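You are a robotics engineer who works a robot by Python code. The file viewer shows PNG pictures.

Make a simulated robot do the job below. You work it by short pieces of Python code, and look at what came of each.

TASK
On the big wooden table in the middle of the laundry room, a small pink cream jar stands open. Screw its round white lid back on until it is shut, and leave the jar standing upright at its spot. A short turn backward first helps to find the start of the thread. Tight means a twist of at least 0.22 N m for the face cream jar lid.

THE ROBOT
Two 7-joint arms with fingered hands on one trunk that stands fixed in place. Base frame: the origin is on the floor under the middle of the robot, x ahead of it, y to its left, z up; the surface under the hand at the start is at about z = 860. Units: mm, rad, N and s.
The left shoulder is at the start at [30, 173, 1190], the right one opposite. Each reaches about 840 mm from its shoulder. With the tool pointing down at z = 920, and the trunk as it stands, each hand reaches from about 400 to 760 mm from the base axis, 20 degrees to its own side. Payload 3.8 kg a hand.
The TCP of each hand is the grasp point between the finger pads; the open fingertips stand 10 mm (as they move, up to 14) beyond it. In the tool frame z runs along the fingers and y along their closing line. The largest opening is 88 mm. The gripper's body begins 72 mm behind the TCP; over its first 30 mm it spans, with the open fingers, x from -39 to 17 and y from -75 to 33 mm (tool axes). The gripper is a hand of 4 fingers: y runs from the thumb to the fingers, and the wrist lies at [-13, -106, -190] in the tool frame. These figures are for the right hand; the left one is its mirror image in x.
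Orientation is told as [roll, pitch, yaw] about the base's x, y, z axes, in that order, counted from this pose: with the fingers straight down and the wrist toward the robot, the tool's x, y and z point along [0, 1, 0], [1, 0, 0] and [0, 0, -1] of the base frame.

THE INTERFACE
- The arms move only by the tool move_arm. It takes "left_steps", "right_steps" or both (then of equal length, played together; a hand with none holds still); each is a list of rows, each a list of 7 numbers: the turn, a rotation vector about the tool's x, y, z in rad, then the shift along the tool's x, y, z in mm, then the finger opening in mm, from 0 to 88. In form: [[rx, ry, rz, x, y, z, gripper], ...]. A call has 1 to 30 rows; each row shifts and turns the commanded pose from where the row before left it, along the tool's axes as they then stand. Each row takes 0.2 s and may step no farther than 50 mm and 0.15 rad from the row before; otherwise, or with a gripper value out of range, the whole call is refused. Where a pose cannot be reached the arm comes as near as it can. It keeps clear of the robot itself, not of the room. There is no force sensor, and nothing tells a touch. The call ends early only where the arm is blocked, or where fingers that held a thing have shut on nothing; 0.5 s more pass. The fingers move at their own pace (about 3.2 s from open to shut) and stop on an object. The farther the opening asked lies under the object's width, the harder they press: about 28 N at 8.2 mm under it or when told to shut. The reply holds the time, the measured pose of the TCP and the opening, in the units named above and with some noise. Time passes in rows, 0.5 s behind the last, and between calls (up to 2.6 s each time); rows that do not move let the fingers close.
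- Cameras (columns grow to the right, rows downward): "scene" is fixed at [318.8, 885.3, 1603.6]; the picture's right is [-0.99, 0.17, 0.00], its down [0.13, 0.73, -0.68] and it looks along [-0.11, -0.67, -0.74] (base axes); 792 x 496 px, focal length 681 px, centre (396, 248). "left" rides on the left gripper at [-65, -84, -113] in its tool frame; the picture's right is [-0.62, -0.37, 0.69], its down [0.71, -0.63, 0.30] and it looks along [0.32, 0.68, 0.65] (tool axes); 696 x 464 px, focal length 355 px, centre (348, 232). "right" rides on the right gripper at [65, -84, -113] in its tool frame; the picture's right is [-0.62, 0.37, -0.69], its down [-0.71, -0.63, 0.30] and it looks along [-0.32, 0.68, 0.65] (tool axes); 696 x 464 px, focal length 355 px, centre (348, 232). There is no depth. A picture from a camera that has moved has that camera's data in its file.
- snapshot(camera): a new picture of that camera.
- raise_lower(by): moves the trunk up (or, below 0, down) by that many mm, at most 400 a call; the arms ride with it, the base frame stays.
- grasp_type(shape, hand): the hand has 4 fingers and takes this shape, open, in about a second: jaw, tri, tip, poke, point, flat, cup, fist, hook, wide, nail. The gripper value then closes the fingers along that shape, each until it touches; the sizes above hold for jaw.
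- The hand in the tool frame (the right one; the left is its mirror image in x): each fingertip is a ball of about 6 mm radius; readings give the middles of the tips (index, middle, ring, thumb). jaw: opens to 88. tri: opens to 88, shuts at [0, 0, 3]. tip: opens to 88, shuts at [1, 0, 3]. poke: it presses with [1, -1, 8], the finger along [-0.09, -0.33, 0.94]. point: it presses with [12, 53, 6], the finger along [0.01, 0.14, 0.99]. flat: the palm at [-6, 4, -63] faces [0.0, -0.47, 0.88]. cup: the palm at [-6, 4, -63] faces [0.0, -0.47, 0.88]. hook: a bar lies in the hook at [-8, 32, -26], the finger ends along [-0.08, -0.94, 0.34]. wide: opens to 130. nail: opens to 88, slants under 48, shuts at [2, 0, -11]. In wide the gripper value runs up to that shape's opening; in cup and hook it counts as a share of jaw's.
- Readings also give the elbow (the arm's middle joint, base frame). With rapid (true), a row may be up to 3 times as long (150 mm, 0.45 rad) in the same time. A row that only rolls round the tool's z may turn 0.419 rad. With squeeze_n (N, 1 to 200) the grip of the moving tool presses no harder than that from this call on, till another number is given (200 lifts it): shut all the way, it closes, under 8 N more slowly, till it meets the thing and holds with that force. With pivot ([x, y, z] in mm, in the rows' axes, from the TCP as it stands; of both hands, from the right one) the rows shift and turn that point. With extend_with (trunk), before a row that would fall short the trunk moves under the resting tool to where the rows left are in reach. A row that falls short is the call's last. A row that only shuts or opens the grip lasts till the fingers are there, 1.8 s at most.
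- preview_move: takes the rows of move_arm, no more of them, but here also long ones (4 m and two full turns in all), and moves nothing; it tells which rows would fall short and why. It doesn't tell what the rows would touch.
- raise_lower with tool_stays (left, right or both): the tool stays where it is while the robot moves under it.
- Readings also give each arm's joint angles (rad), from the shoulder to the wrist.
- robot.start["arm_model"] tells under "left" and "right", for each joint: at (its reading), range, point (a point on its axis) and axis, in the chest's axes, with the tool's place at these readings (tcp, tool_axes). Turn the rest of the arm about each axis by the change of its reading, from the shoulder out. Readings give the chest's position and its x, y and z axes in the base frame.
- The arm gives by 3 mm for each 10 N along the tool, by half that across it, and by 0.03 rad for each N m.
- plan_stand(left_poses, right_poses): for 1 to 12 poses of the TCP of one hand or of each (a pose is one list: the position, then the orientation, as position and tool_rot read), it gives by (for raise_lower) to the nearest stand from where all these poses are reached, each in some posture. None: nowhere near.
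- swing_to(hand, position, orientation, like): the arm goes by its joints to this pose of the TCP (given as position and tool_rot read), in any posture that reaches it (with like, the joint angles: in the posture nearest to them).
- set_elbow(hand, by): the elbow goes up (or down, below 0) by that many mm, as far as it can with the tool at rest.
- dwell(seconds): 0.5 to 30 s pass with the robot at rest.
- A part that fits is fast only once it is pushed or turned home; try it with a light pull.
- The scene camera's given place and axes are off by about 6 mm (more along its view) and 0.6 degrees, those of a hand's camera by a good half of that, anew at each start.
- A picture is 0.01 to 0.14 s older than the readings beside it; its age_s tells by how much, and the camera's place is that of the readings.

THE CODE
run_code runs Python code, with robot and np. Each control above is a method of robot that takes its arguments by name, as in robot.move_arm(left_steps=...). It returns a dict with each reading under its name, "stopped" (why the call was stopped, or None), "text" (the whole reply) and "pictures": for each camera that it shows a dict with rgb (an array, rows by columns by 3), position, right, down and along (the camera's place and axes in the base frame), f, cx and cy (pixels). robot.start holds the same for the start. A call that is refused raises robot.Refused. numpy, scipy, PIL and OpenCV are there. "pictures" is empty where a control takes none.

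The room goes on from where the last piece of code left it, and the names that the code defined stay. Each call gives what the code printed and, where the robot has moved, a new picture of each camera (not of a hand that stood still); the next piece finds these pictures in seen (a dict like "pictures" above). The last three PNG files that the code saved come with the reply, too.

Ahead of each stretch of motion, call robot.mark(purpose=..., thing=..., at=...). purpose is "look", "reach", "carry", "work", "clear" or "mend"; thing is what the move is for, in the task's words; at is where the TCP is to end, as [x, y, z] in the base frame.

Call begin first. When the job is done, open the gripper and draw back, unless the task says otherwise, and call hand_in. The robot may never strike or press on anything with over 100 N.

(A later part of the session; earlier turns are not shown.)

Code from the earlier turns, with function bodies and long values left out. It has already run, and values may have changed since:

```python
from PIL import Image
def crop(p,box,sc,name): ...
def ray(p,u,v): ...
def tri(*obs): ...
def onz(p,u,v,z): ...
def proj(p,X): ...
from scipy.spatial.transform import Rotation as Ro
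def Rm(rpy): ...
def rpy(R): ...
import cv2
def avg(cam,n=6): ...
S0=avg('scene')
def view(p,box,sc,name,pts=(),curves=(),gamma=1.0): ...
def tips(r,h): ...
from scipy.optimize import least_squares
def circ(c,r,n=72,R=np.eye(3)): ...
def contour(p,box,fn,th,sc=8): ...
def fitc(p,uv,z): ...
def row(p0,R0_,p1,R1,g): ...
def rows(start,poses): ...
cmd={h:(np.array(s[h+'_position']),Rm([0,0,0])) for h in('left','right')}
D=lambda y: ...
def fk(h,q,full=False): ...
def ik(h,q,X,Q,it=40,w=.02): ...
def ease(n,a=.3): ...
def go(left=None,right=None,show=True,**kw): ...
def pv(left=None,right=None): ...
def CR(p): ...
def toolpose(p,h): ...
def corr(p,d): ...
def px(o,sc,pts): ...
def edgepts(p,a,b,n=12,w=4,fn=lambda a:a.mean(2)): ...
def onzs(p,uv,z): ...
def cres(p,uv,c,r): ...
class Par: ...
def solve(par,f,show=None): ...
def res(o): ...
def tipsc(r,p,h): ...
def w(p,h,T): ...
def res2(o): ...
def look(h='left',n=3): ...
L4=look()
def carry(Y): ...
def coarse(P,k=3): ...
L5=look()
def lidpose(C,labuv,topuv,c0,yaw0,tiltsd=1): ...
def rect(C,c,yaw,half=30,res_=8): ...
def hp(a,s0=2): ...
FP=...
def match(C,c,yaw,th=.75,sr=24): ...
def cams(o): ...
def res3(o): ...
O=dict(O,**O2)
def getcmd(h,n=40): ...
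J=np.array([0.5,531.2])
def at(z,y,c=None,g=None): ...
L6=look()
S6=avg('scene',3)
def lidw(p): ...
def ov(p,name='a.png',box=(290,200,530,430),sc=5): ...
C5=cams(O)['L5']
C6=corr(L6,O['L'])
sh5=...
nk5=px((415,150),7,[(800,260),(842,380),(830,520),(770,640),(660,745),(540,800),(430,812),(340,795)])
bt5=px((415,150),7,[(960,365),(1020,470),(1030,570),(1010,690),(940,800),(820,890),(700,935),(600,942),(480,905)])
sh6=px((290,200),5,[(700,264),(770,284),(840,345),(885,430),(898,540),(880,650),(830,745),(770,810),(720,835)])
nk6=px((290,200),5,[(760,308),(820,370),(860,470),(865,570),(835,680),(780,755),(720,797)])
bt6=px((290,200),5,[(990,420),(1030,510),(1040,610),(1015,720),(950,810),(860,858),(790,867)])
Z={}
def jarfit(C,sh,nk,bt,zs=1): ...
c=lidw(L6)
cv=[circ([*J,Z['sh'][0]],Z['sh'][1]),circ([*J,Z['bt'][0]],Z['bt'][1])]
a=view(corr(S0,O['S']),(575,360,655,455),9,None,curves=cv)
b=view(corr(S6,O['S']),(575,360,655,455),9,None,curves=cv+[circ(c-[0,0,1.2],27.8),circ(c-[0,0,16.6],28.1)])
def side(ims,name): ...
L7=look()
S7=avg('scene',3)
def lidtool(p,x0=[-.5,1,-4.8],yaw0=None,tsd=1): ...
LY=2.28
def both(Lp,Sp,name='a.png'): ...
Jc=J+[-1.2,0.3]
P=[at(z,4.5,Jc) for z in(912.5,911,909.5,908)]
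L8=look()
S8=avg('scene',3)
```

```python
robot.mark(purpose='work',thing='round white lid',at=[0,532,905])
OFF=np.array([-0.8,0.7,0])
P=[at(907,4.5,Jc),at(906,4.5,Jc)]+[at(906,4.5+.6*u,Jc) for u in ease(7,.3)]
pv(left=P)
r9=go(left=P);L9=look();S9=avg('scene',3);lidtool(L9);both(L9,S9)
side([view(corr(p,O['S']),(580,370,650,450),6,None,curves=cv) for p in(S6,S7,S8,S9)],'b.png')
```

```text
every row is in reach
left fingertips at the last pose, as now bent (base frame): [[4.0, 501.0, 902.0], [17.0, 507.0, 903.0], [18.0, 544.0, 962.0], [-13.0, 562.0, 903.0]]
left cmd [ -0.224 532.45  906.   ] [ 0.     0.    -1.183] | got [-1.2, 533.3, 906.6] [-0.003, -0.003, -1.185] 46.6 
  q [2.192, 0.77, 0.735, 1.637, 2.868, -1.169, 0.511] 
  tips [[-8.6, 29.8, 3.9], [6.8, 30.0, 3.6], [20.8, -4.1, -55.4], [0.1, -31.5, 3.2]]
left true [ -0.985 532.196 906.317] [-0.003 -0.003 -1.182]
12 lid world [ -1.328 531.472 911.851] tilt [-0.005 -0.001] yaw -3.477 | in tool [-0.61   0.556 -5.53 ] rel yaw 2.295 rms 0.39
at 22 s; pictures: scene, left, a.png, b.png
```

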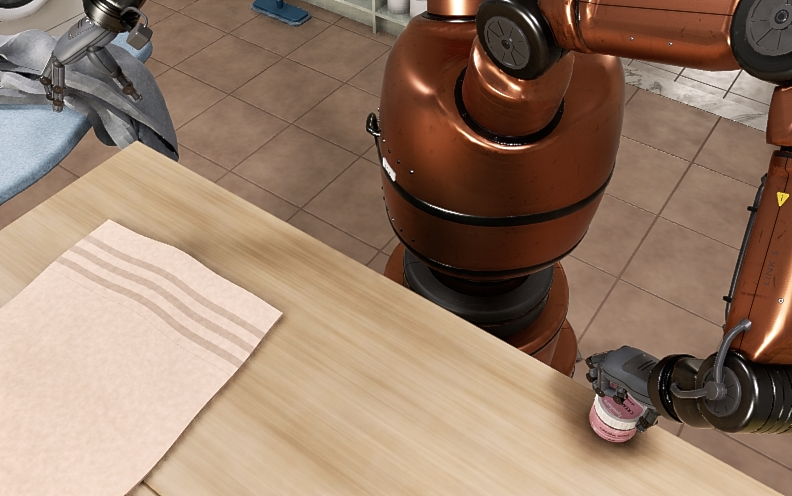

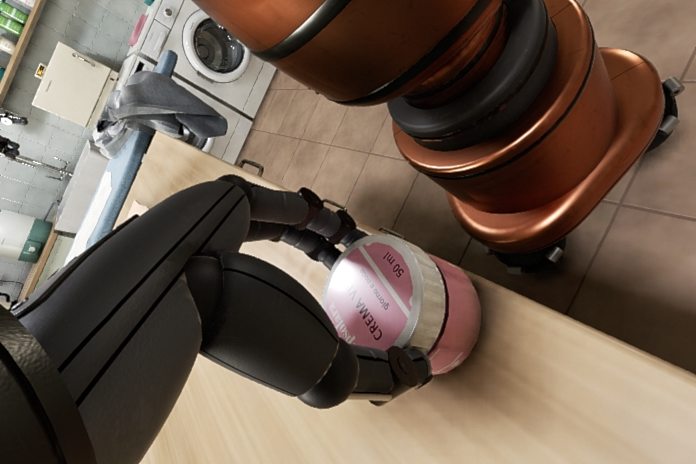

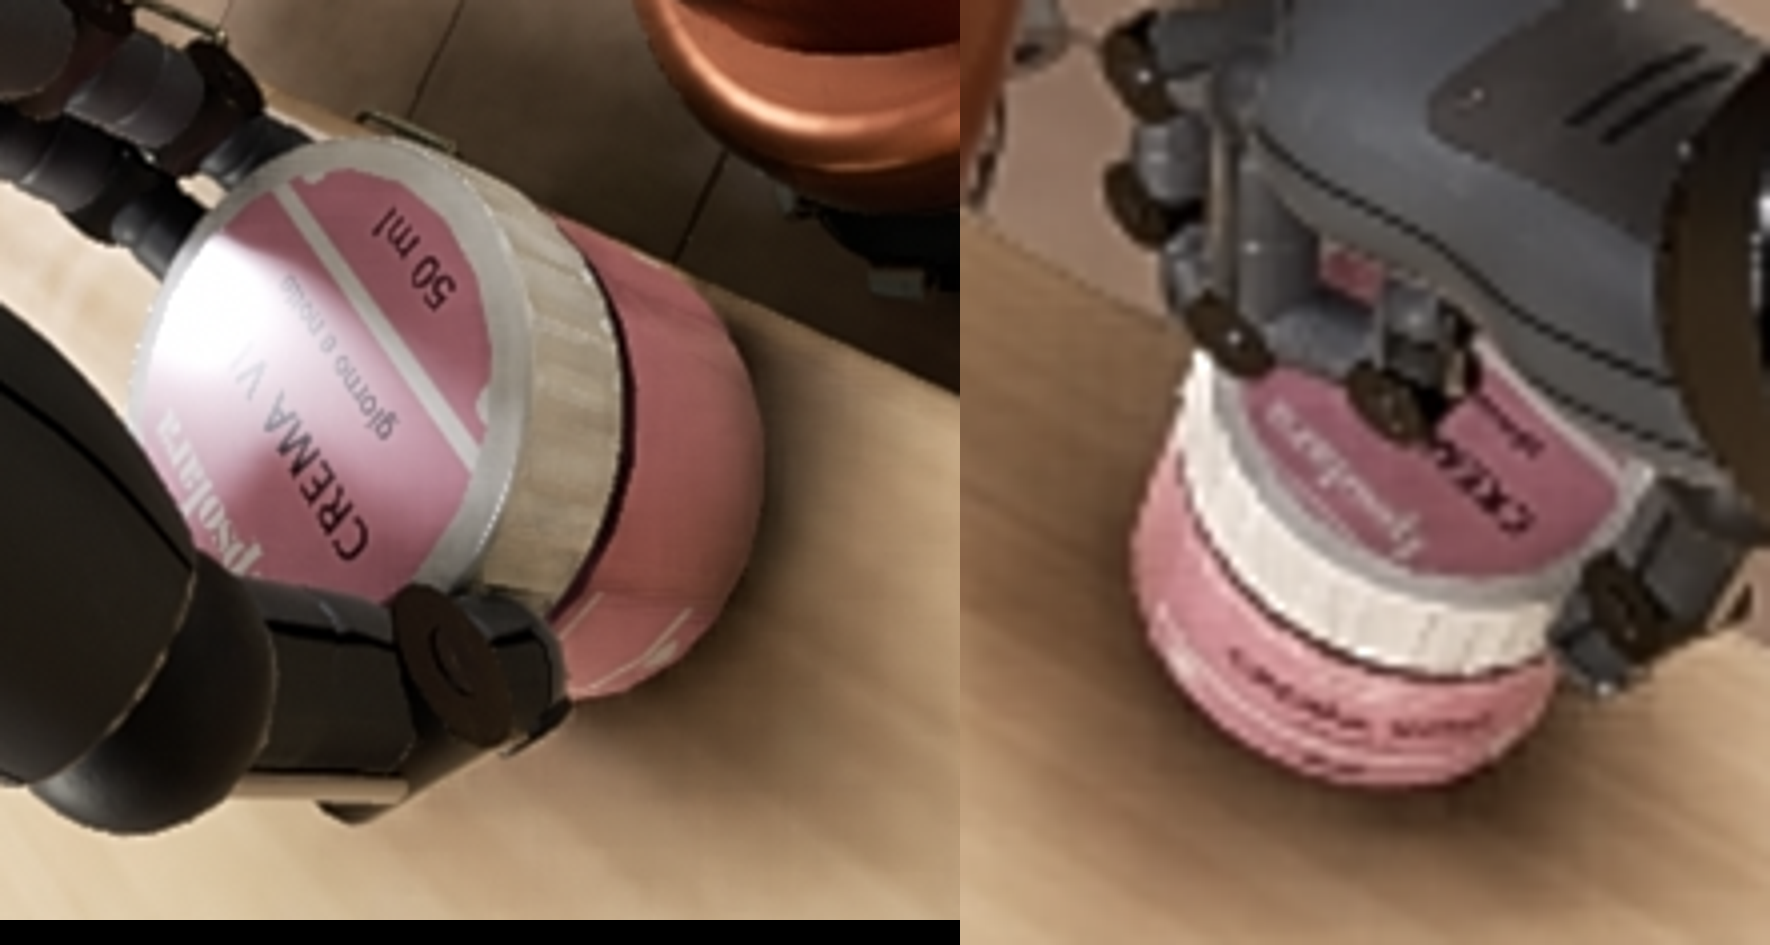

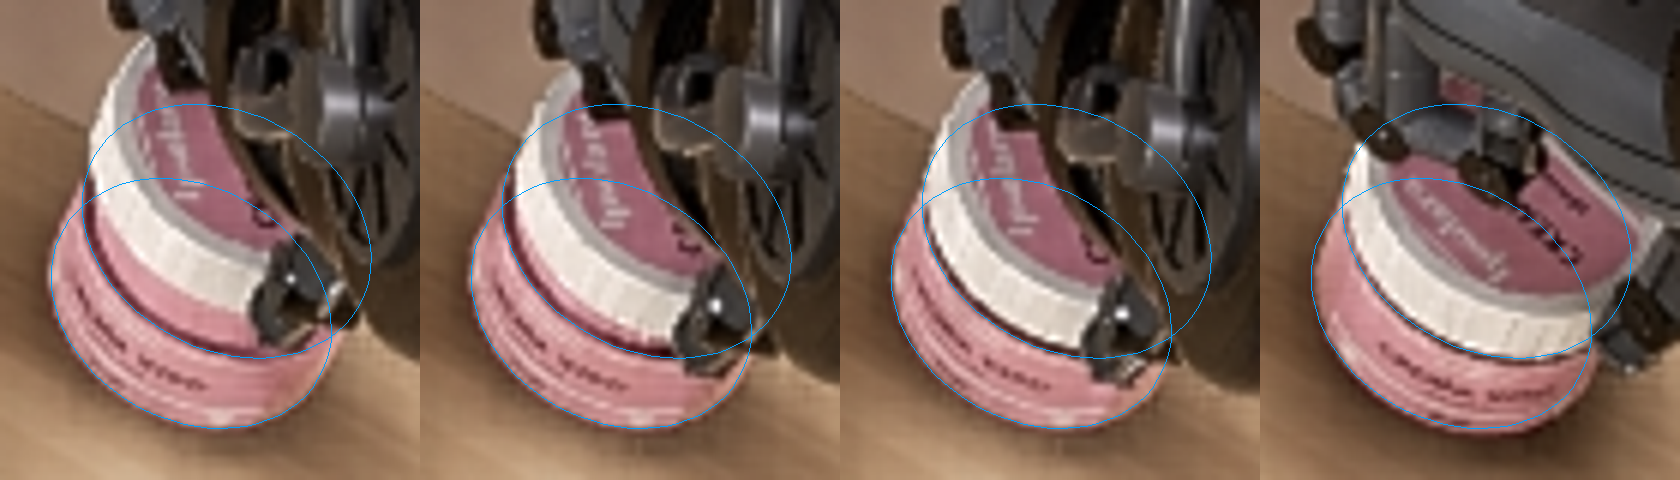

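```python
P=[at(904.5,5.1,Jc),at(903,5.1,Jc)]+[at(902.5,5.1-.7*u,Jc) for u in ease(8,.3)]
pv(left=P)
r10=go(left=P);L10=look();S10=avg('scene',3);lidtool(L10);both(L10,S10)
```

```text
every row is in reach
left fingertips at the last pose, as now bent (base frame): [[-17.0, 506.0, 898.0], [-2.0, 501.0, 899.0], [21.0, 529.0, 958.0], [10.0, 562.0, 899.0]]
left cmd [  0.276 531.92  902.5  ] [ 0.     0.    -1.883] | got [0.6, 532.1, 904.4] [-0.005, 0.003, -1.873] 46.6 
  q [2.033, 0.742, 0.71, 1.686, 2.519, -1.26, 0.229] 
  tips [[-7.6, 30.4, 3.3], [6.8, 30.0, 3.6], [20.8, -4.1, -55.4], [-1.4, -31.7, 2.8]]
left true [ -0.759 531.674 904.942] [-0.005  0.    -1.873]
14 lid world [ -2.067 531.987 911.234] tilt [-0.001  0.001] yaw -4.13 | in tool [-1.376  0.09  -6.285] rel yaw 2.257 rms 0.28
at 24 s; pictures: scene, left, a.png
```

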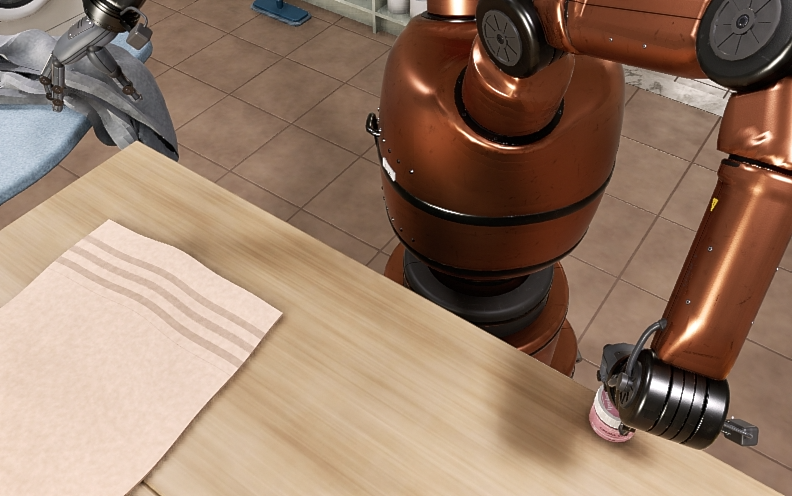

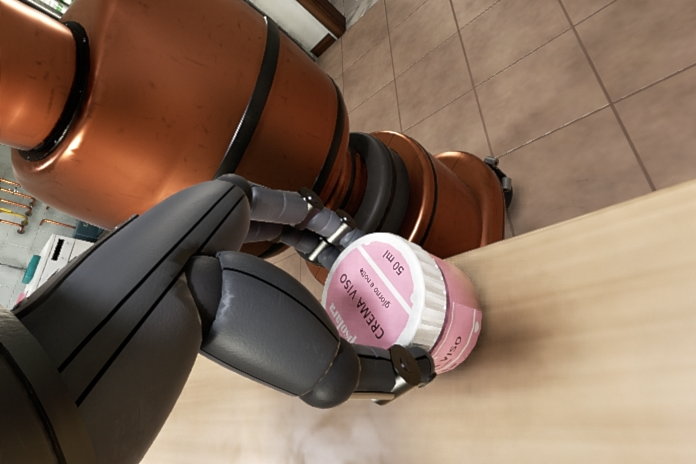

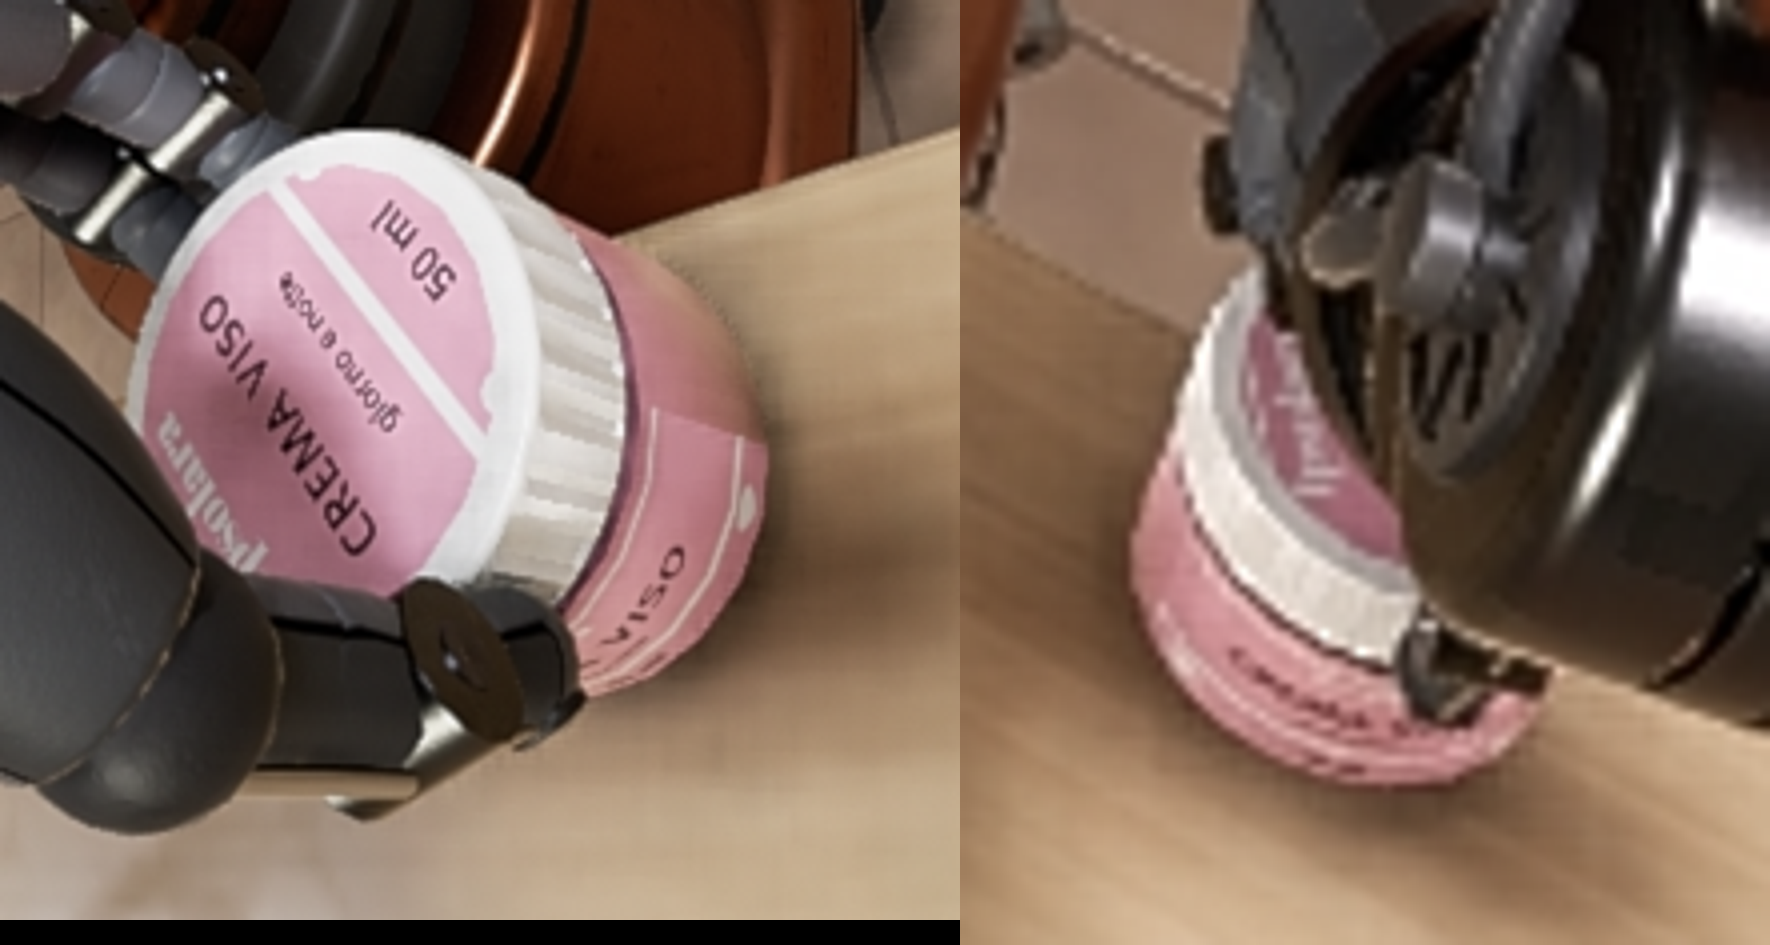

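```python
Jc=np.array([-0.3,531.6])
P=[at(902.5-1.0*u,4.4-2.0*u,Jc) for u in ease(17,.15)]
pv(left=P)
pv(left=coarse(P)+[at(901,y,Jc) for y in np.arange(2.2,-1.6,-.2)])
r11=go(left=P);L11=look();S11=avg('scene',3);lidtool(L11);both(L11,S11)
```

```text
every row is in reach
left fingertips at the last pose, as now bent (base frame): [[-17.0, 557.0, 898.0], [-27.0, 545.0, 898.0], [-11.0, 512.0, 957.0], [25.0, 510.0, 898.0]]
every row is in reach
left fingertips at the last pose, as now bent (base frame): [[-2.0, 501.0, 898.0], [13.0, 504.0, 898.0], [21.0, 540.0, 957.0], [-7.0, 564.0, 898.0]]
left cmd [ -0.324 530.537 901.5  ] [0.  0.  2.4] | got [0.1, 532.1, 903.2] [-0.003, -0.003, 2.409] 45.8 
  q [1.922, 0.508, 0.55, 2.382, 1.019, -0.911, -0.183] 
  tips [[-7.4, 30.6, 3.0], [7.4, 29.3, 3.4], [20.8, -4.1, -55.4], [-0.2, -31.9, 2.0]]
left true [ -0.595 530.298 903.486] [-0.003 -0.003  2.41 ]
15 lid world [ -0.378 530.731 909.871] tilt [0.003 0.002] yaw 0.134 | in tool [-0.484  0.147 -6.383] rel yaw 2.275 rms 0.27
at 28 s; pictures: scene, left, a.png
```

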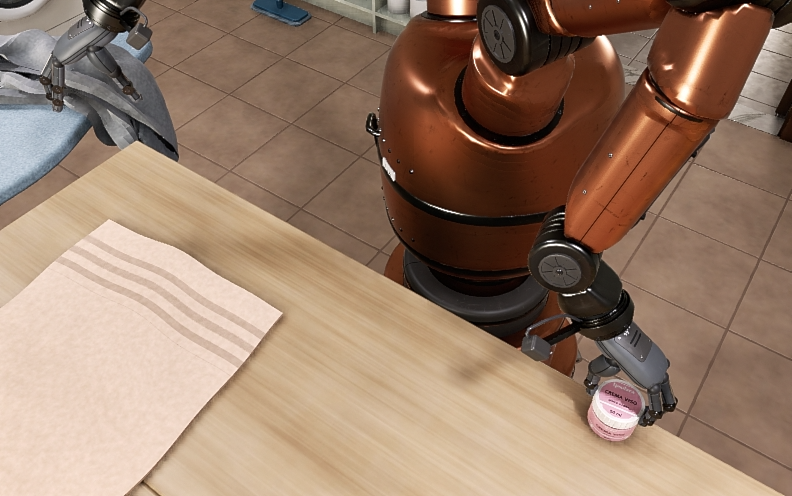

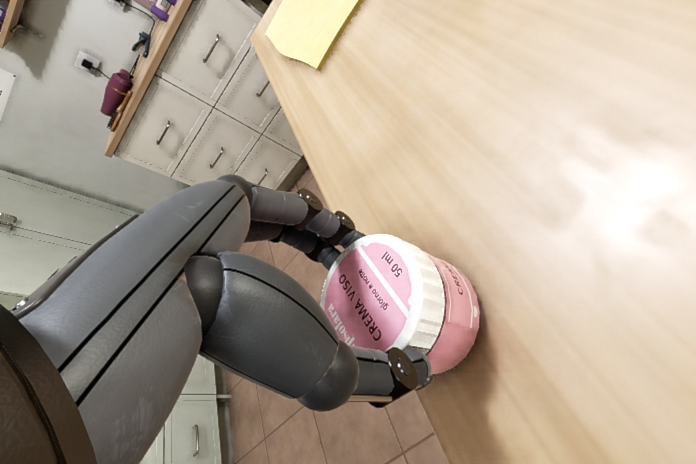

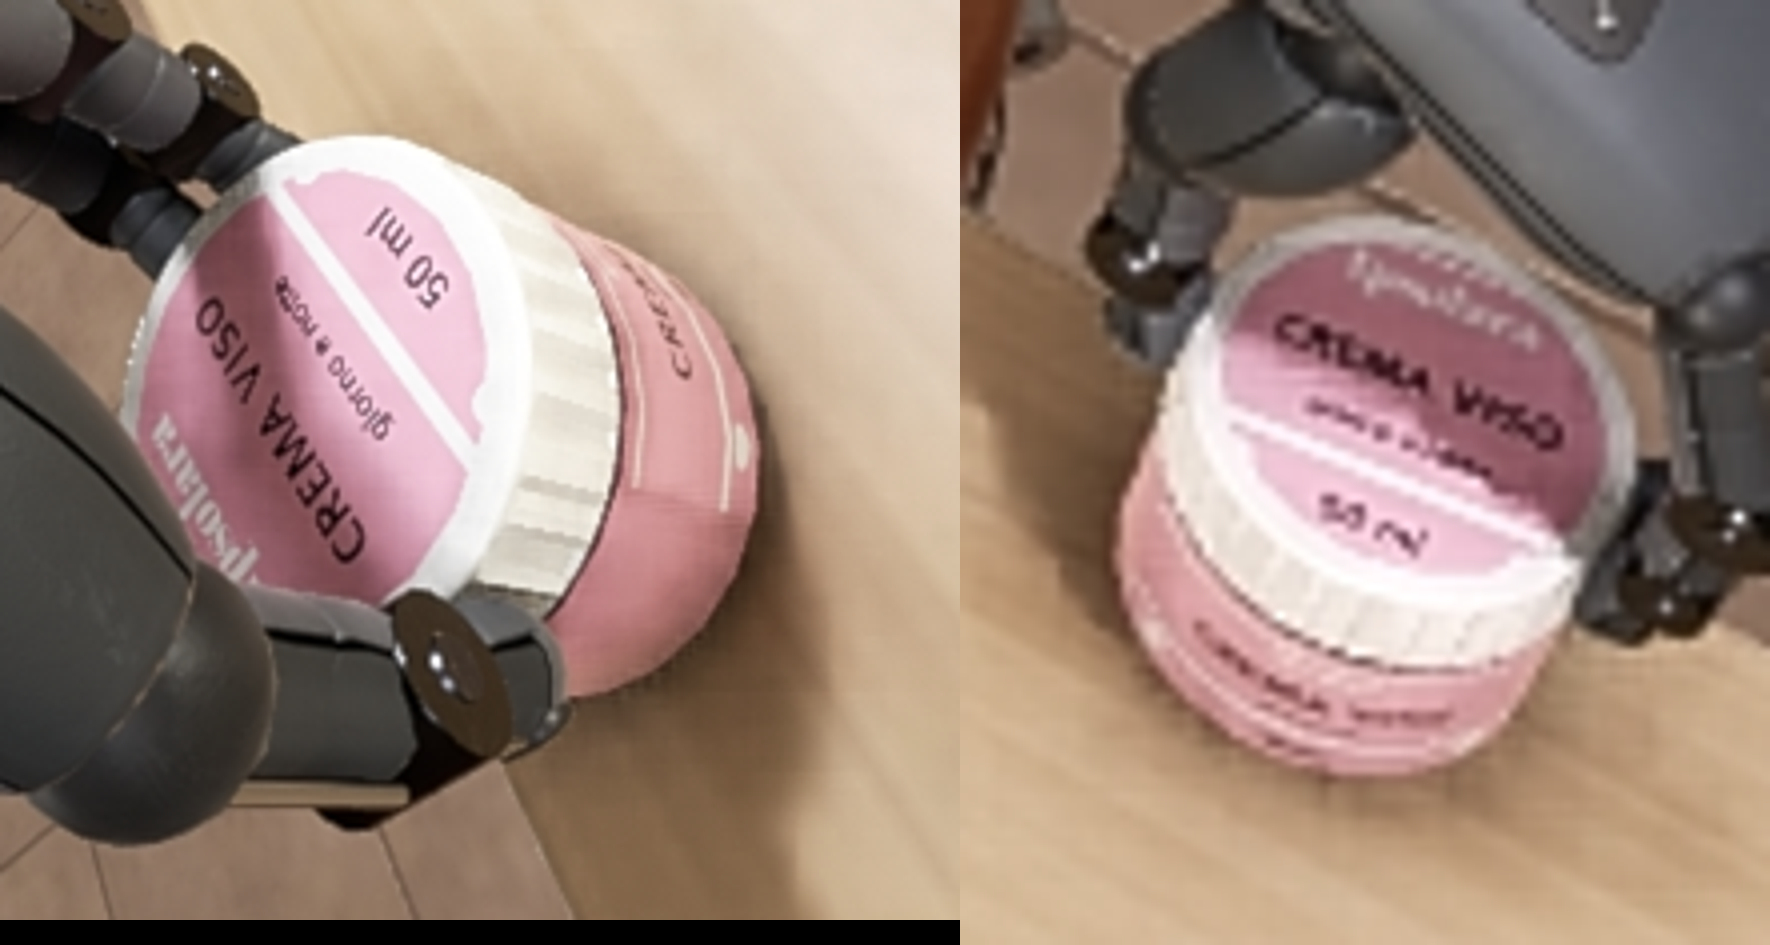

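```python
P=[at(901.3-1.1*u,2.4-1.6*u,Jc) for u in ease(14,.15)]
pv(left=P)
r12=go(left=P);L12=look();S12=avg('scene',3);lidtool(L12);both(L12,S12)
```

```text
every row is in reach
left fingertips at the last pose, as now bent (base frame): [[25.0, 548.0, 897.0], [14.0, 558.0, 897.0], [-19.0, 543.0, 956.0], [-24.0, 508.0, 898.0]]
left cmd [ -1.362 531.655 900.2  ] [0.  0.  0.8] | got [-0.1, 532.3, 903.5] [0.004, 0.0, 0.804] 45.7 
  q [1.988, 0.482, 0.072, 2.271, -1.218, -0.703, 0.141] 
  tips [[-7.4, 30.6, 3.0], [7.4, 29.3, 3.4], [20.8, -4.1, -55.4], [-0.2, -31.9, 2.0]]
left true [ -0.944 530.108 902.669] [ 0.003 -0.003  0.803]
14 lid world [ -0.691 529.798 909.281] tilt [ 0.002 -0.005] yaw -1.477 | in tool [-0.375 -0.028 -6.613] rel yaw 2.281 rms 0.2
at 31 s; pictures: scene, left, a.png
```

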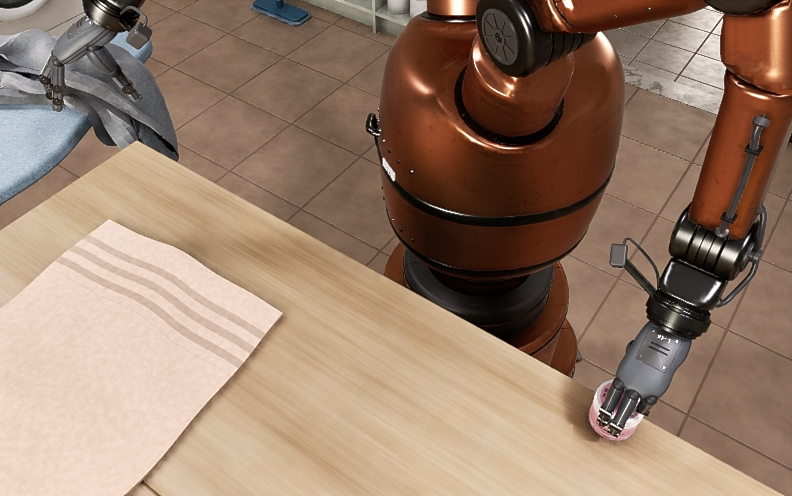

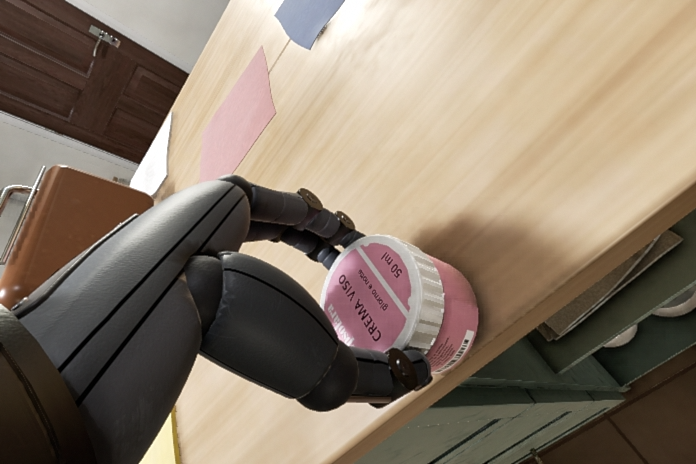

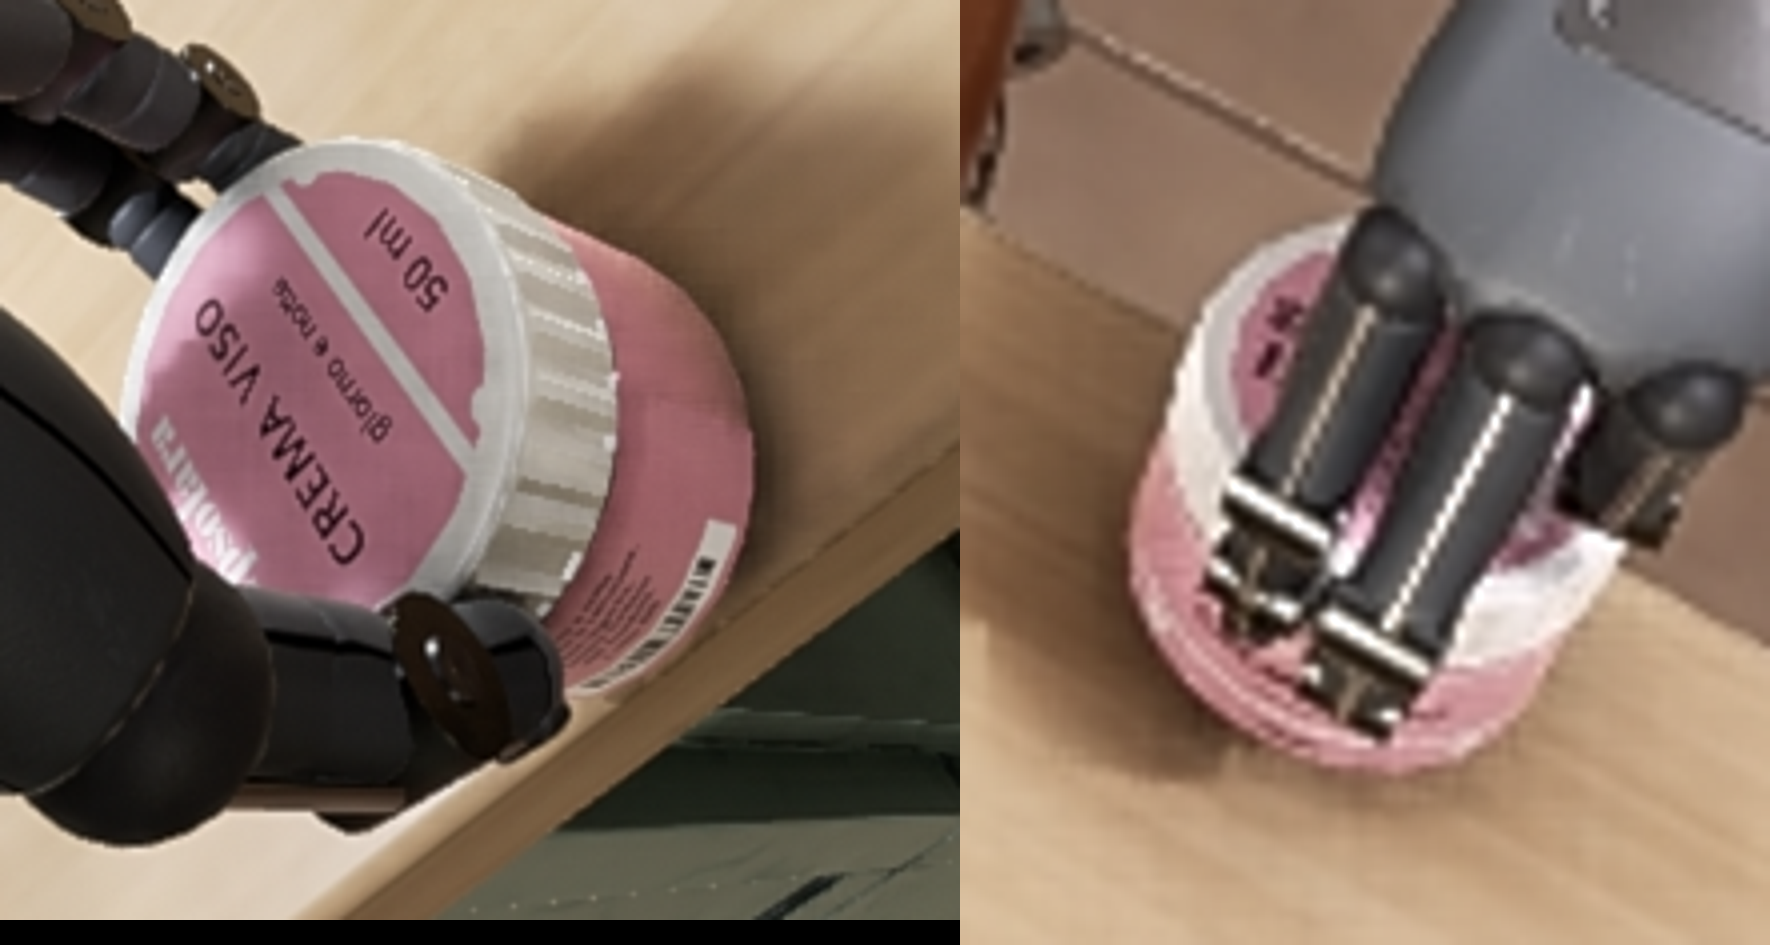

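```python
def unwrap(p,c,ztop,r=27.4,kind='L',h=(14,50)):
    C=corr(p,O[kind]);A=np.radians(np.arange(-180,180,.25));Zs=ztop-np.arange(*h,.2)
    P=np.stack(np.broadcast_arrays(c[0]+r*np.cos(A)[None],c[1]+r*np.sin(A)[None],Zs[:,None]),-1)
    uv=proj(C,P)-.5
    im=cv2.remap(np.asarray(C['rgb'],np.float32),uv[...,0].astype(np.float32),uv[...,1].astype(np.float32),cv2.INTER_CUBIC)
    vis=((C['position']-P)[...,0]*np.cos(A)+(C['position']-P)[...,1]*np.sin(A))>0
    im=np.clip(im*vis[...,None],0,255).astype(np.uint8)
    im[:8,::40]=255;im[:16,::360]=(255,255,0)
    return im
P=[at(900.2-.6*u,0.8-1.05*u,Jc) for u in ease(10,.2)]
pv(left=P)
r13=go(left=P);L13=look();S13=avg('scene',3);x13=lidtool(L13);both(L13,S13)
U=[unwrap(S0,J,909,kind='S')]
for Lp,Sp in((L10,S10),(L11,S11),(L12,S12),(L13,S13)):
    x=lidtool(Lp);U+=[unwrap(Lp,x,909)]
U+=[unwrap(S13,x,909,kind='S')]
Image.fromarray(np.vstack(U)).save('b.png')
```

```text
every row is in reach
left fingertips at the last pose, as now bent (base frame): [[27.0, 518.0, 896.0], [30.0, 533.0, 896.0], [1.0, 554.0, 955.0], [-32.0, 540.0, 897.0]]
left cmd [ -0.78  532.548 899.6  ] [ 0.    0.   -0.25] | got [-1.0, 531.7, 903.0] [-0.001, 0.001, -0.241] 45.8 
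  q [1.773, 0.593, -0.138, 1.855, -2.241, -0.995, 0.271] 
  tips [[-7.4, 30.6, 3.0], [7.4, 29.3, 3.4], [20.8, -4.1, -55.4], [-0.2, -31.9, 2.0]]
left true [ -1.559 531.377 902.113] [ 0.    -0.    -0.241]
13 lid world [ -1.721 531.072 909.074] tilt [-0.003  0.002] yaw -2.511 | in tool [-0.334 -0.084 -6.961] rel yaw 2.271 rms 0.18
14 lid world [ -2.067 531.987 911.234] tilt [-0.001  0.001] yaw -4.13 | in tool [-1.376  0.09  -6.285] rel yaw 2.257 rms 0.28
15 lid world [ -0.378 530.731 909.871] tilt [0.003 0.002] yaw 0.134 | in tool [-0.484  0.147 -6.383] rel yaw 2.275 rms 0.27
14 lid world [ -0.691 529.798 909.281] tilt [ 0.002 -0.005] yaw -1.477 | in tool [-0.375 -0.028 -6.613] rel yaw 2.281 rms 0.2
13 lid world [ -1.721 531.072 909.074] tilt [-0.003  0.002] yaw -2.511 | in tool [-0.334 -0.084 -6.961] rel yaw 2.271 rms 0.18
at 33 s; pictures: scene, left, a.png, b.png
```

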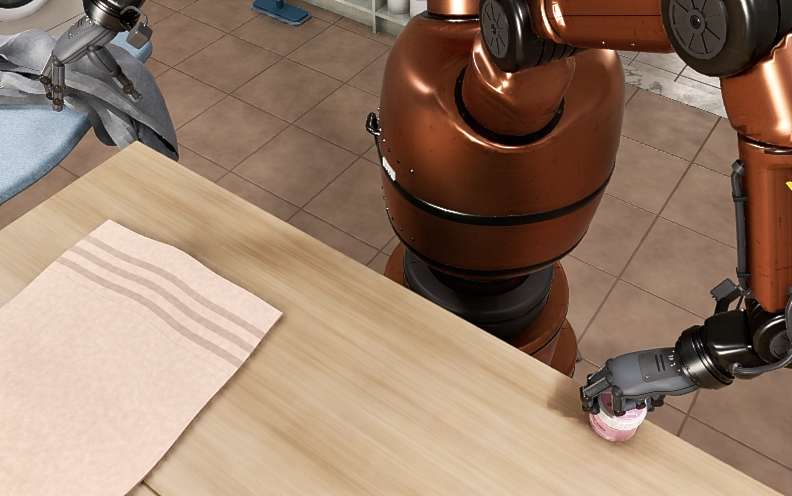

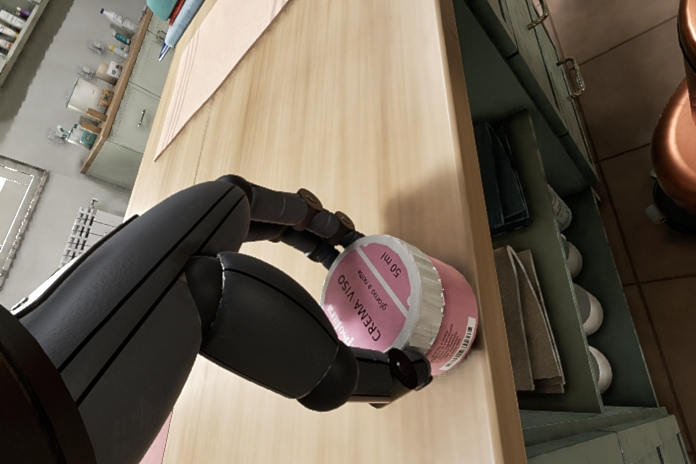

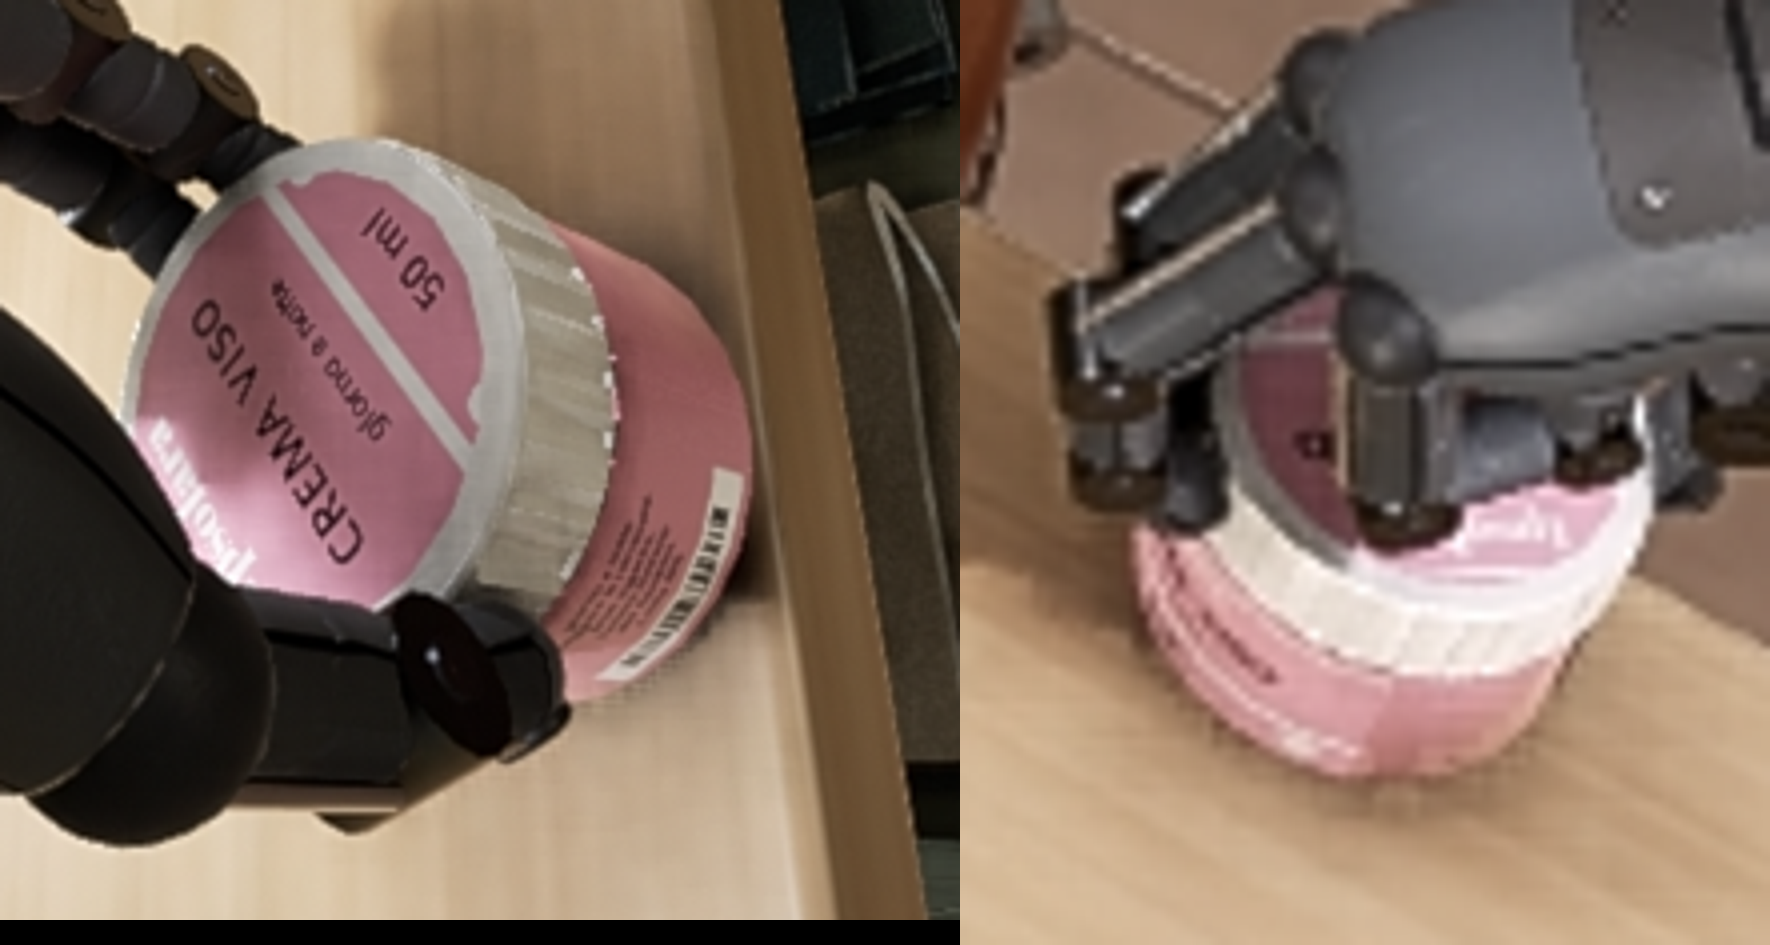

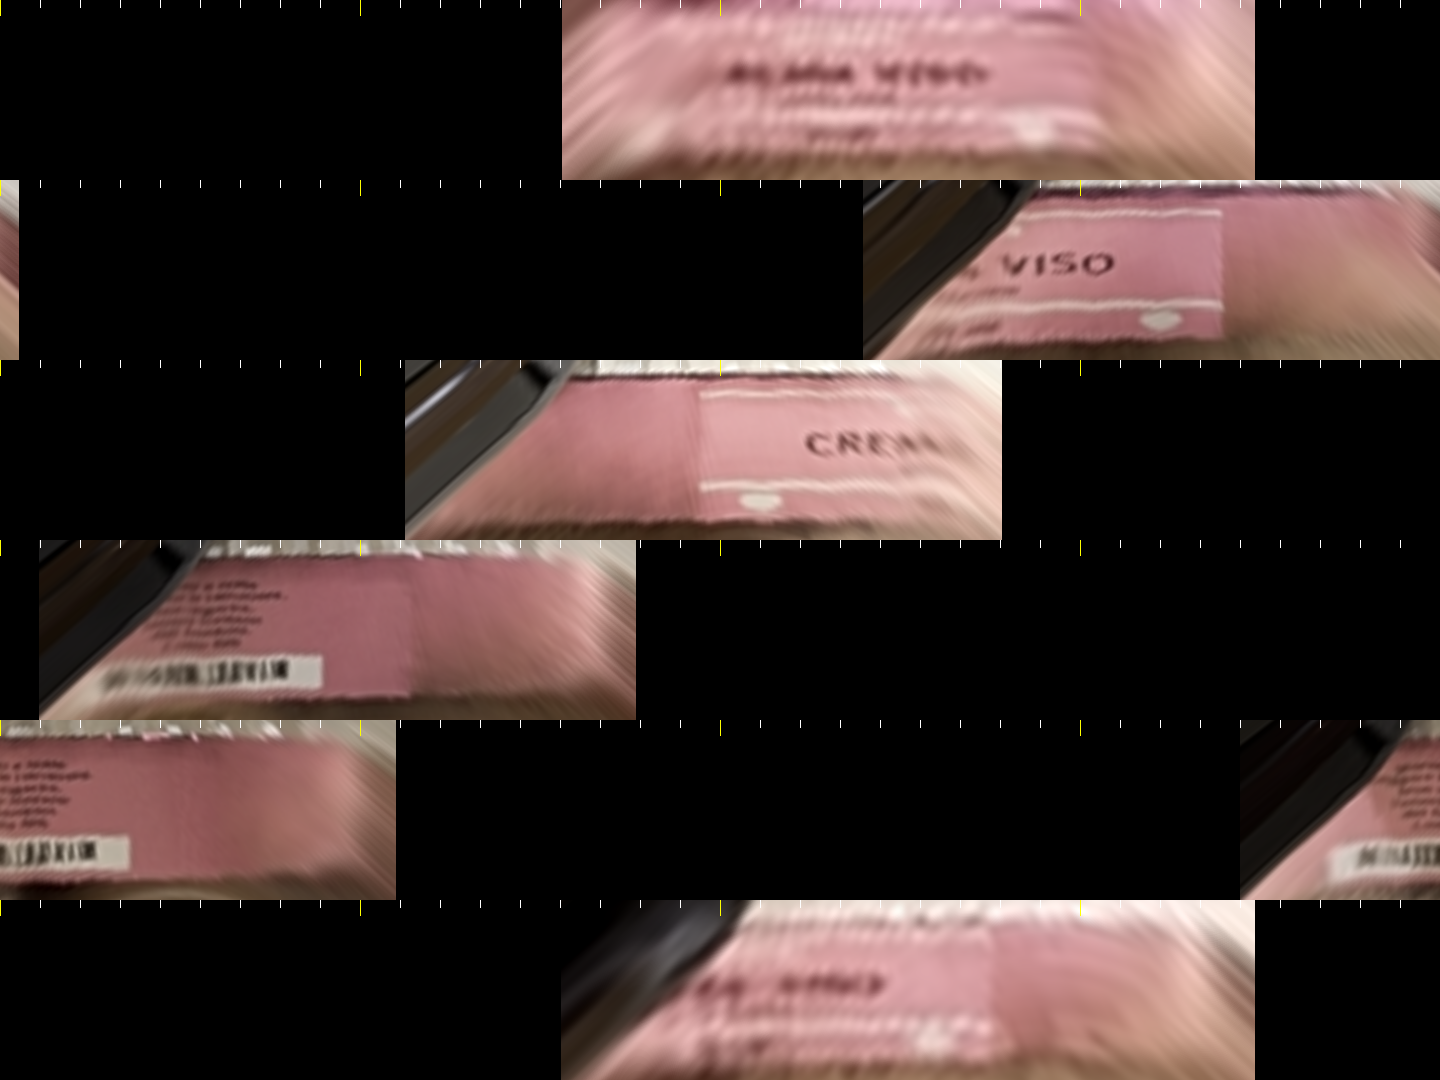

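```python
from scipy.spatial.transform import Slerp
a,b=getcmd('right',12);print(a,rpy(b));cmd['right']=(a,b)
a,b=getcmd('left',12);print(a,rpy(b),cmd['left'][0],rpy(cmd['left'][1]))
def sl(R0_,R1,u): return R0_@Ro.from_rotvec(u*Ro.from_matrix(R0_.T@R1).as_rotvec()).as_matrix()
def line(h,p1,R1,g0,g1,n,a=.25,start=None):
    p0,R0_=cmd[h] if start is None else start
    return [(p0+(np.array(p1)-p0)*u,sl(R0_,R1,u),g0+(g1-g0)*u) for u in ease(n,a)]
for H in([120,470],[170,440],[220,410]):
  for ang in(.5,.8,1.0):
    RR=Rm([np.pi/2,0,ang]);pg=np.r_[H,965.];pre=pg-RR[:,2]*70
    P=line('right',pre,RR,88,88,18)+line('right',pg,RR,88,88,5,start=(pre,RR))
    q=r13['right_joint angles']
    for X,Q,_ in P: q,e=ik('right',q,X,Q,12)
    W=fk('right',q,True)[2]
    print(H,ang,q,round(e,3),W[3].round(),W[5].round(),robot.preview_move(right_steps=rows(cmd['right'],P))['text'].split('\n')[0][:170])
```

```text
[[  5.142  49.007   2.037]
 [ -9.142  50.093   2.976]
 [-22.941  50.163   0.024]
 [  0.17  -50.03    0.938]] 0.27979238918637944
[ 583.499   73.434 1069.784] [ 0.    -0.     0.001]
[[ -7.061  30.069   3.041]
 [  8.028  30.054   2.997]
 [ 21.006  -3.809 -55.891]
 [  0.047 -32.013   2.188]] 0.27433322345444755
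[ -0.755 532.344 898.919] [ 0.001  0.    -0.25 ] [ -0.78  532.548 899.6  ] [ 0.    0.   -0.25]
[120, 470] 0.5 [-1.286  1.68   0.015  1.533 -0.123 -1.294  1.493] 0.0 [ 118.  136. 1229.] [118. 253. 952.] every row is in reach
[120, 470] 0.8 [-0.908  1.729  0.253  1.406 -0.788 -1.039  1.441] 0.0 [ 215.   92. 1197.] [182. 262. 952.] every row is in reach
[120, 470] 1.0 [-0.312  2.059  1.051  1.257  0.869  0.276 -1.277] 0.203 [ 283.   -9. 1073.] [256. 277. 987.] every row is in reach
[170, 440] 0.5 [-1.111  1.646  0.015  1.604 -0.291 -1.324  1.469] 0.0 [ 171.  115. 1232.] [168. 223. 952.] every row is in reach
[170, 440] 0.8 [-0.648  1.727  0.364  1.448 -1.025 -0.926  1.394] 0.0 [ 272.   42. 1181.] [232. 232. 952.] every row is in reach
[170, 440] 1.0 [-0.188  2.059  1.02   1.272  0.566  0.332 -0.982] 0.103 [ 295.  -40. 1061.] [291. 246. 969.] every row is in reach
[220, 410] 0.5 [-0.914  1.615  0.033  1.638 -0.476 -1.307  1.432] 0.0 [ 225.   83. 1231.] [218. 193. 952.] every row is in reach
[220, 410] 0.8 [-0.318  1.789  0.578  1.451 -1.375 -0.677  1.392] 0.0 [ 317.  -32. 1137.] [282. 202. 952.] every row is in reach
[220, 410] 1.0 [-0.076  2.059  1.03   1.255  0.272  0.416 -0.714] 0.045 [ 303.  -68. 1051.] [331. 216. 960.] every row is in reach
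at 33 s; pictures: scene
```

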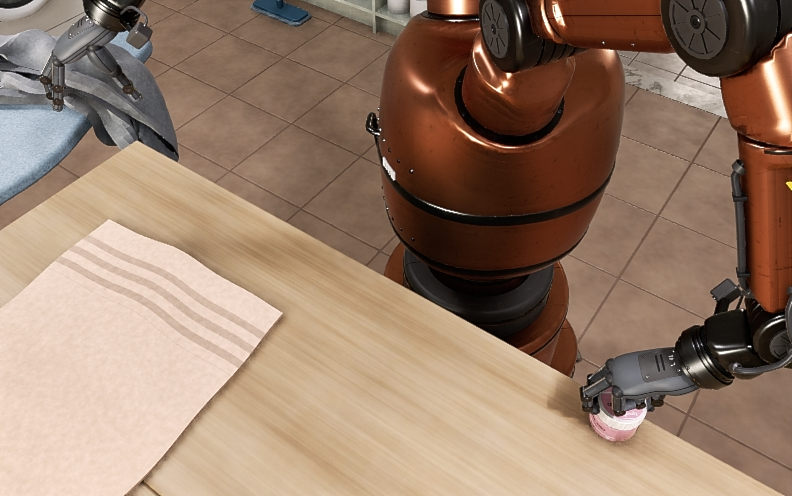

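```python
cmd['left']=(a,b)
H=np.array([280,380.]);ZL=992
robot.mark(purpose='carry',thing='pink cream jar',at=[280,380,ZL])
P=[at(z,-.25,Jc) for z in(902,905,909,913)]
r14=go(left=P);L14=look();S14=avg('scene',3);x14=lidtool(L14);both(L14,S14)
```

```text
left cmd [ -0.78  532.548 913.   ] [ 0.    0.   -0.25] | got [0.0, 532.2, 912.3] [-0.001, 0.001, -0.249] 45.1 
  q [1.766, 0.567, -0.148, 1.862, -2.255, -1.011, 0.281] 
  tips [[-7.4, 30.6, 3.0], [8.5, 29.5, 4.0], [20.8, -4.1, -55.4], [1.3, -32.2, 2.8]]
left true [ -0.733 531.263 912.259] [-0.001  0.001 -0.249]
13 lid world [ -0.698 531.302 917.882] tilt [-0.016  0.011] yaw -2.545 | in tool [ 0.039  0.021 -5.622] rel yaw 2.297 rms 0.18
at 34 s; pictures: scene, left, a.png
```

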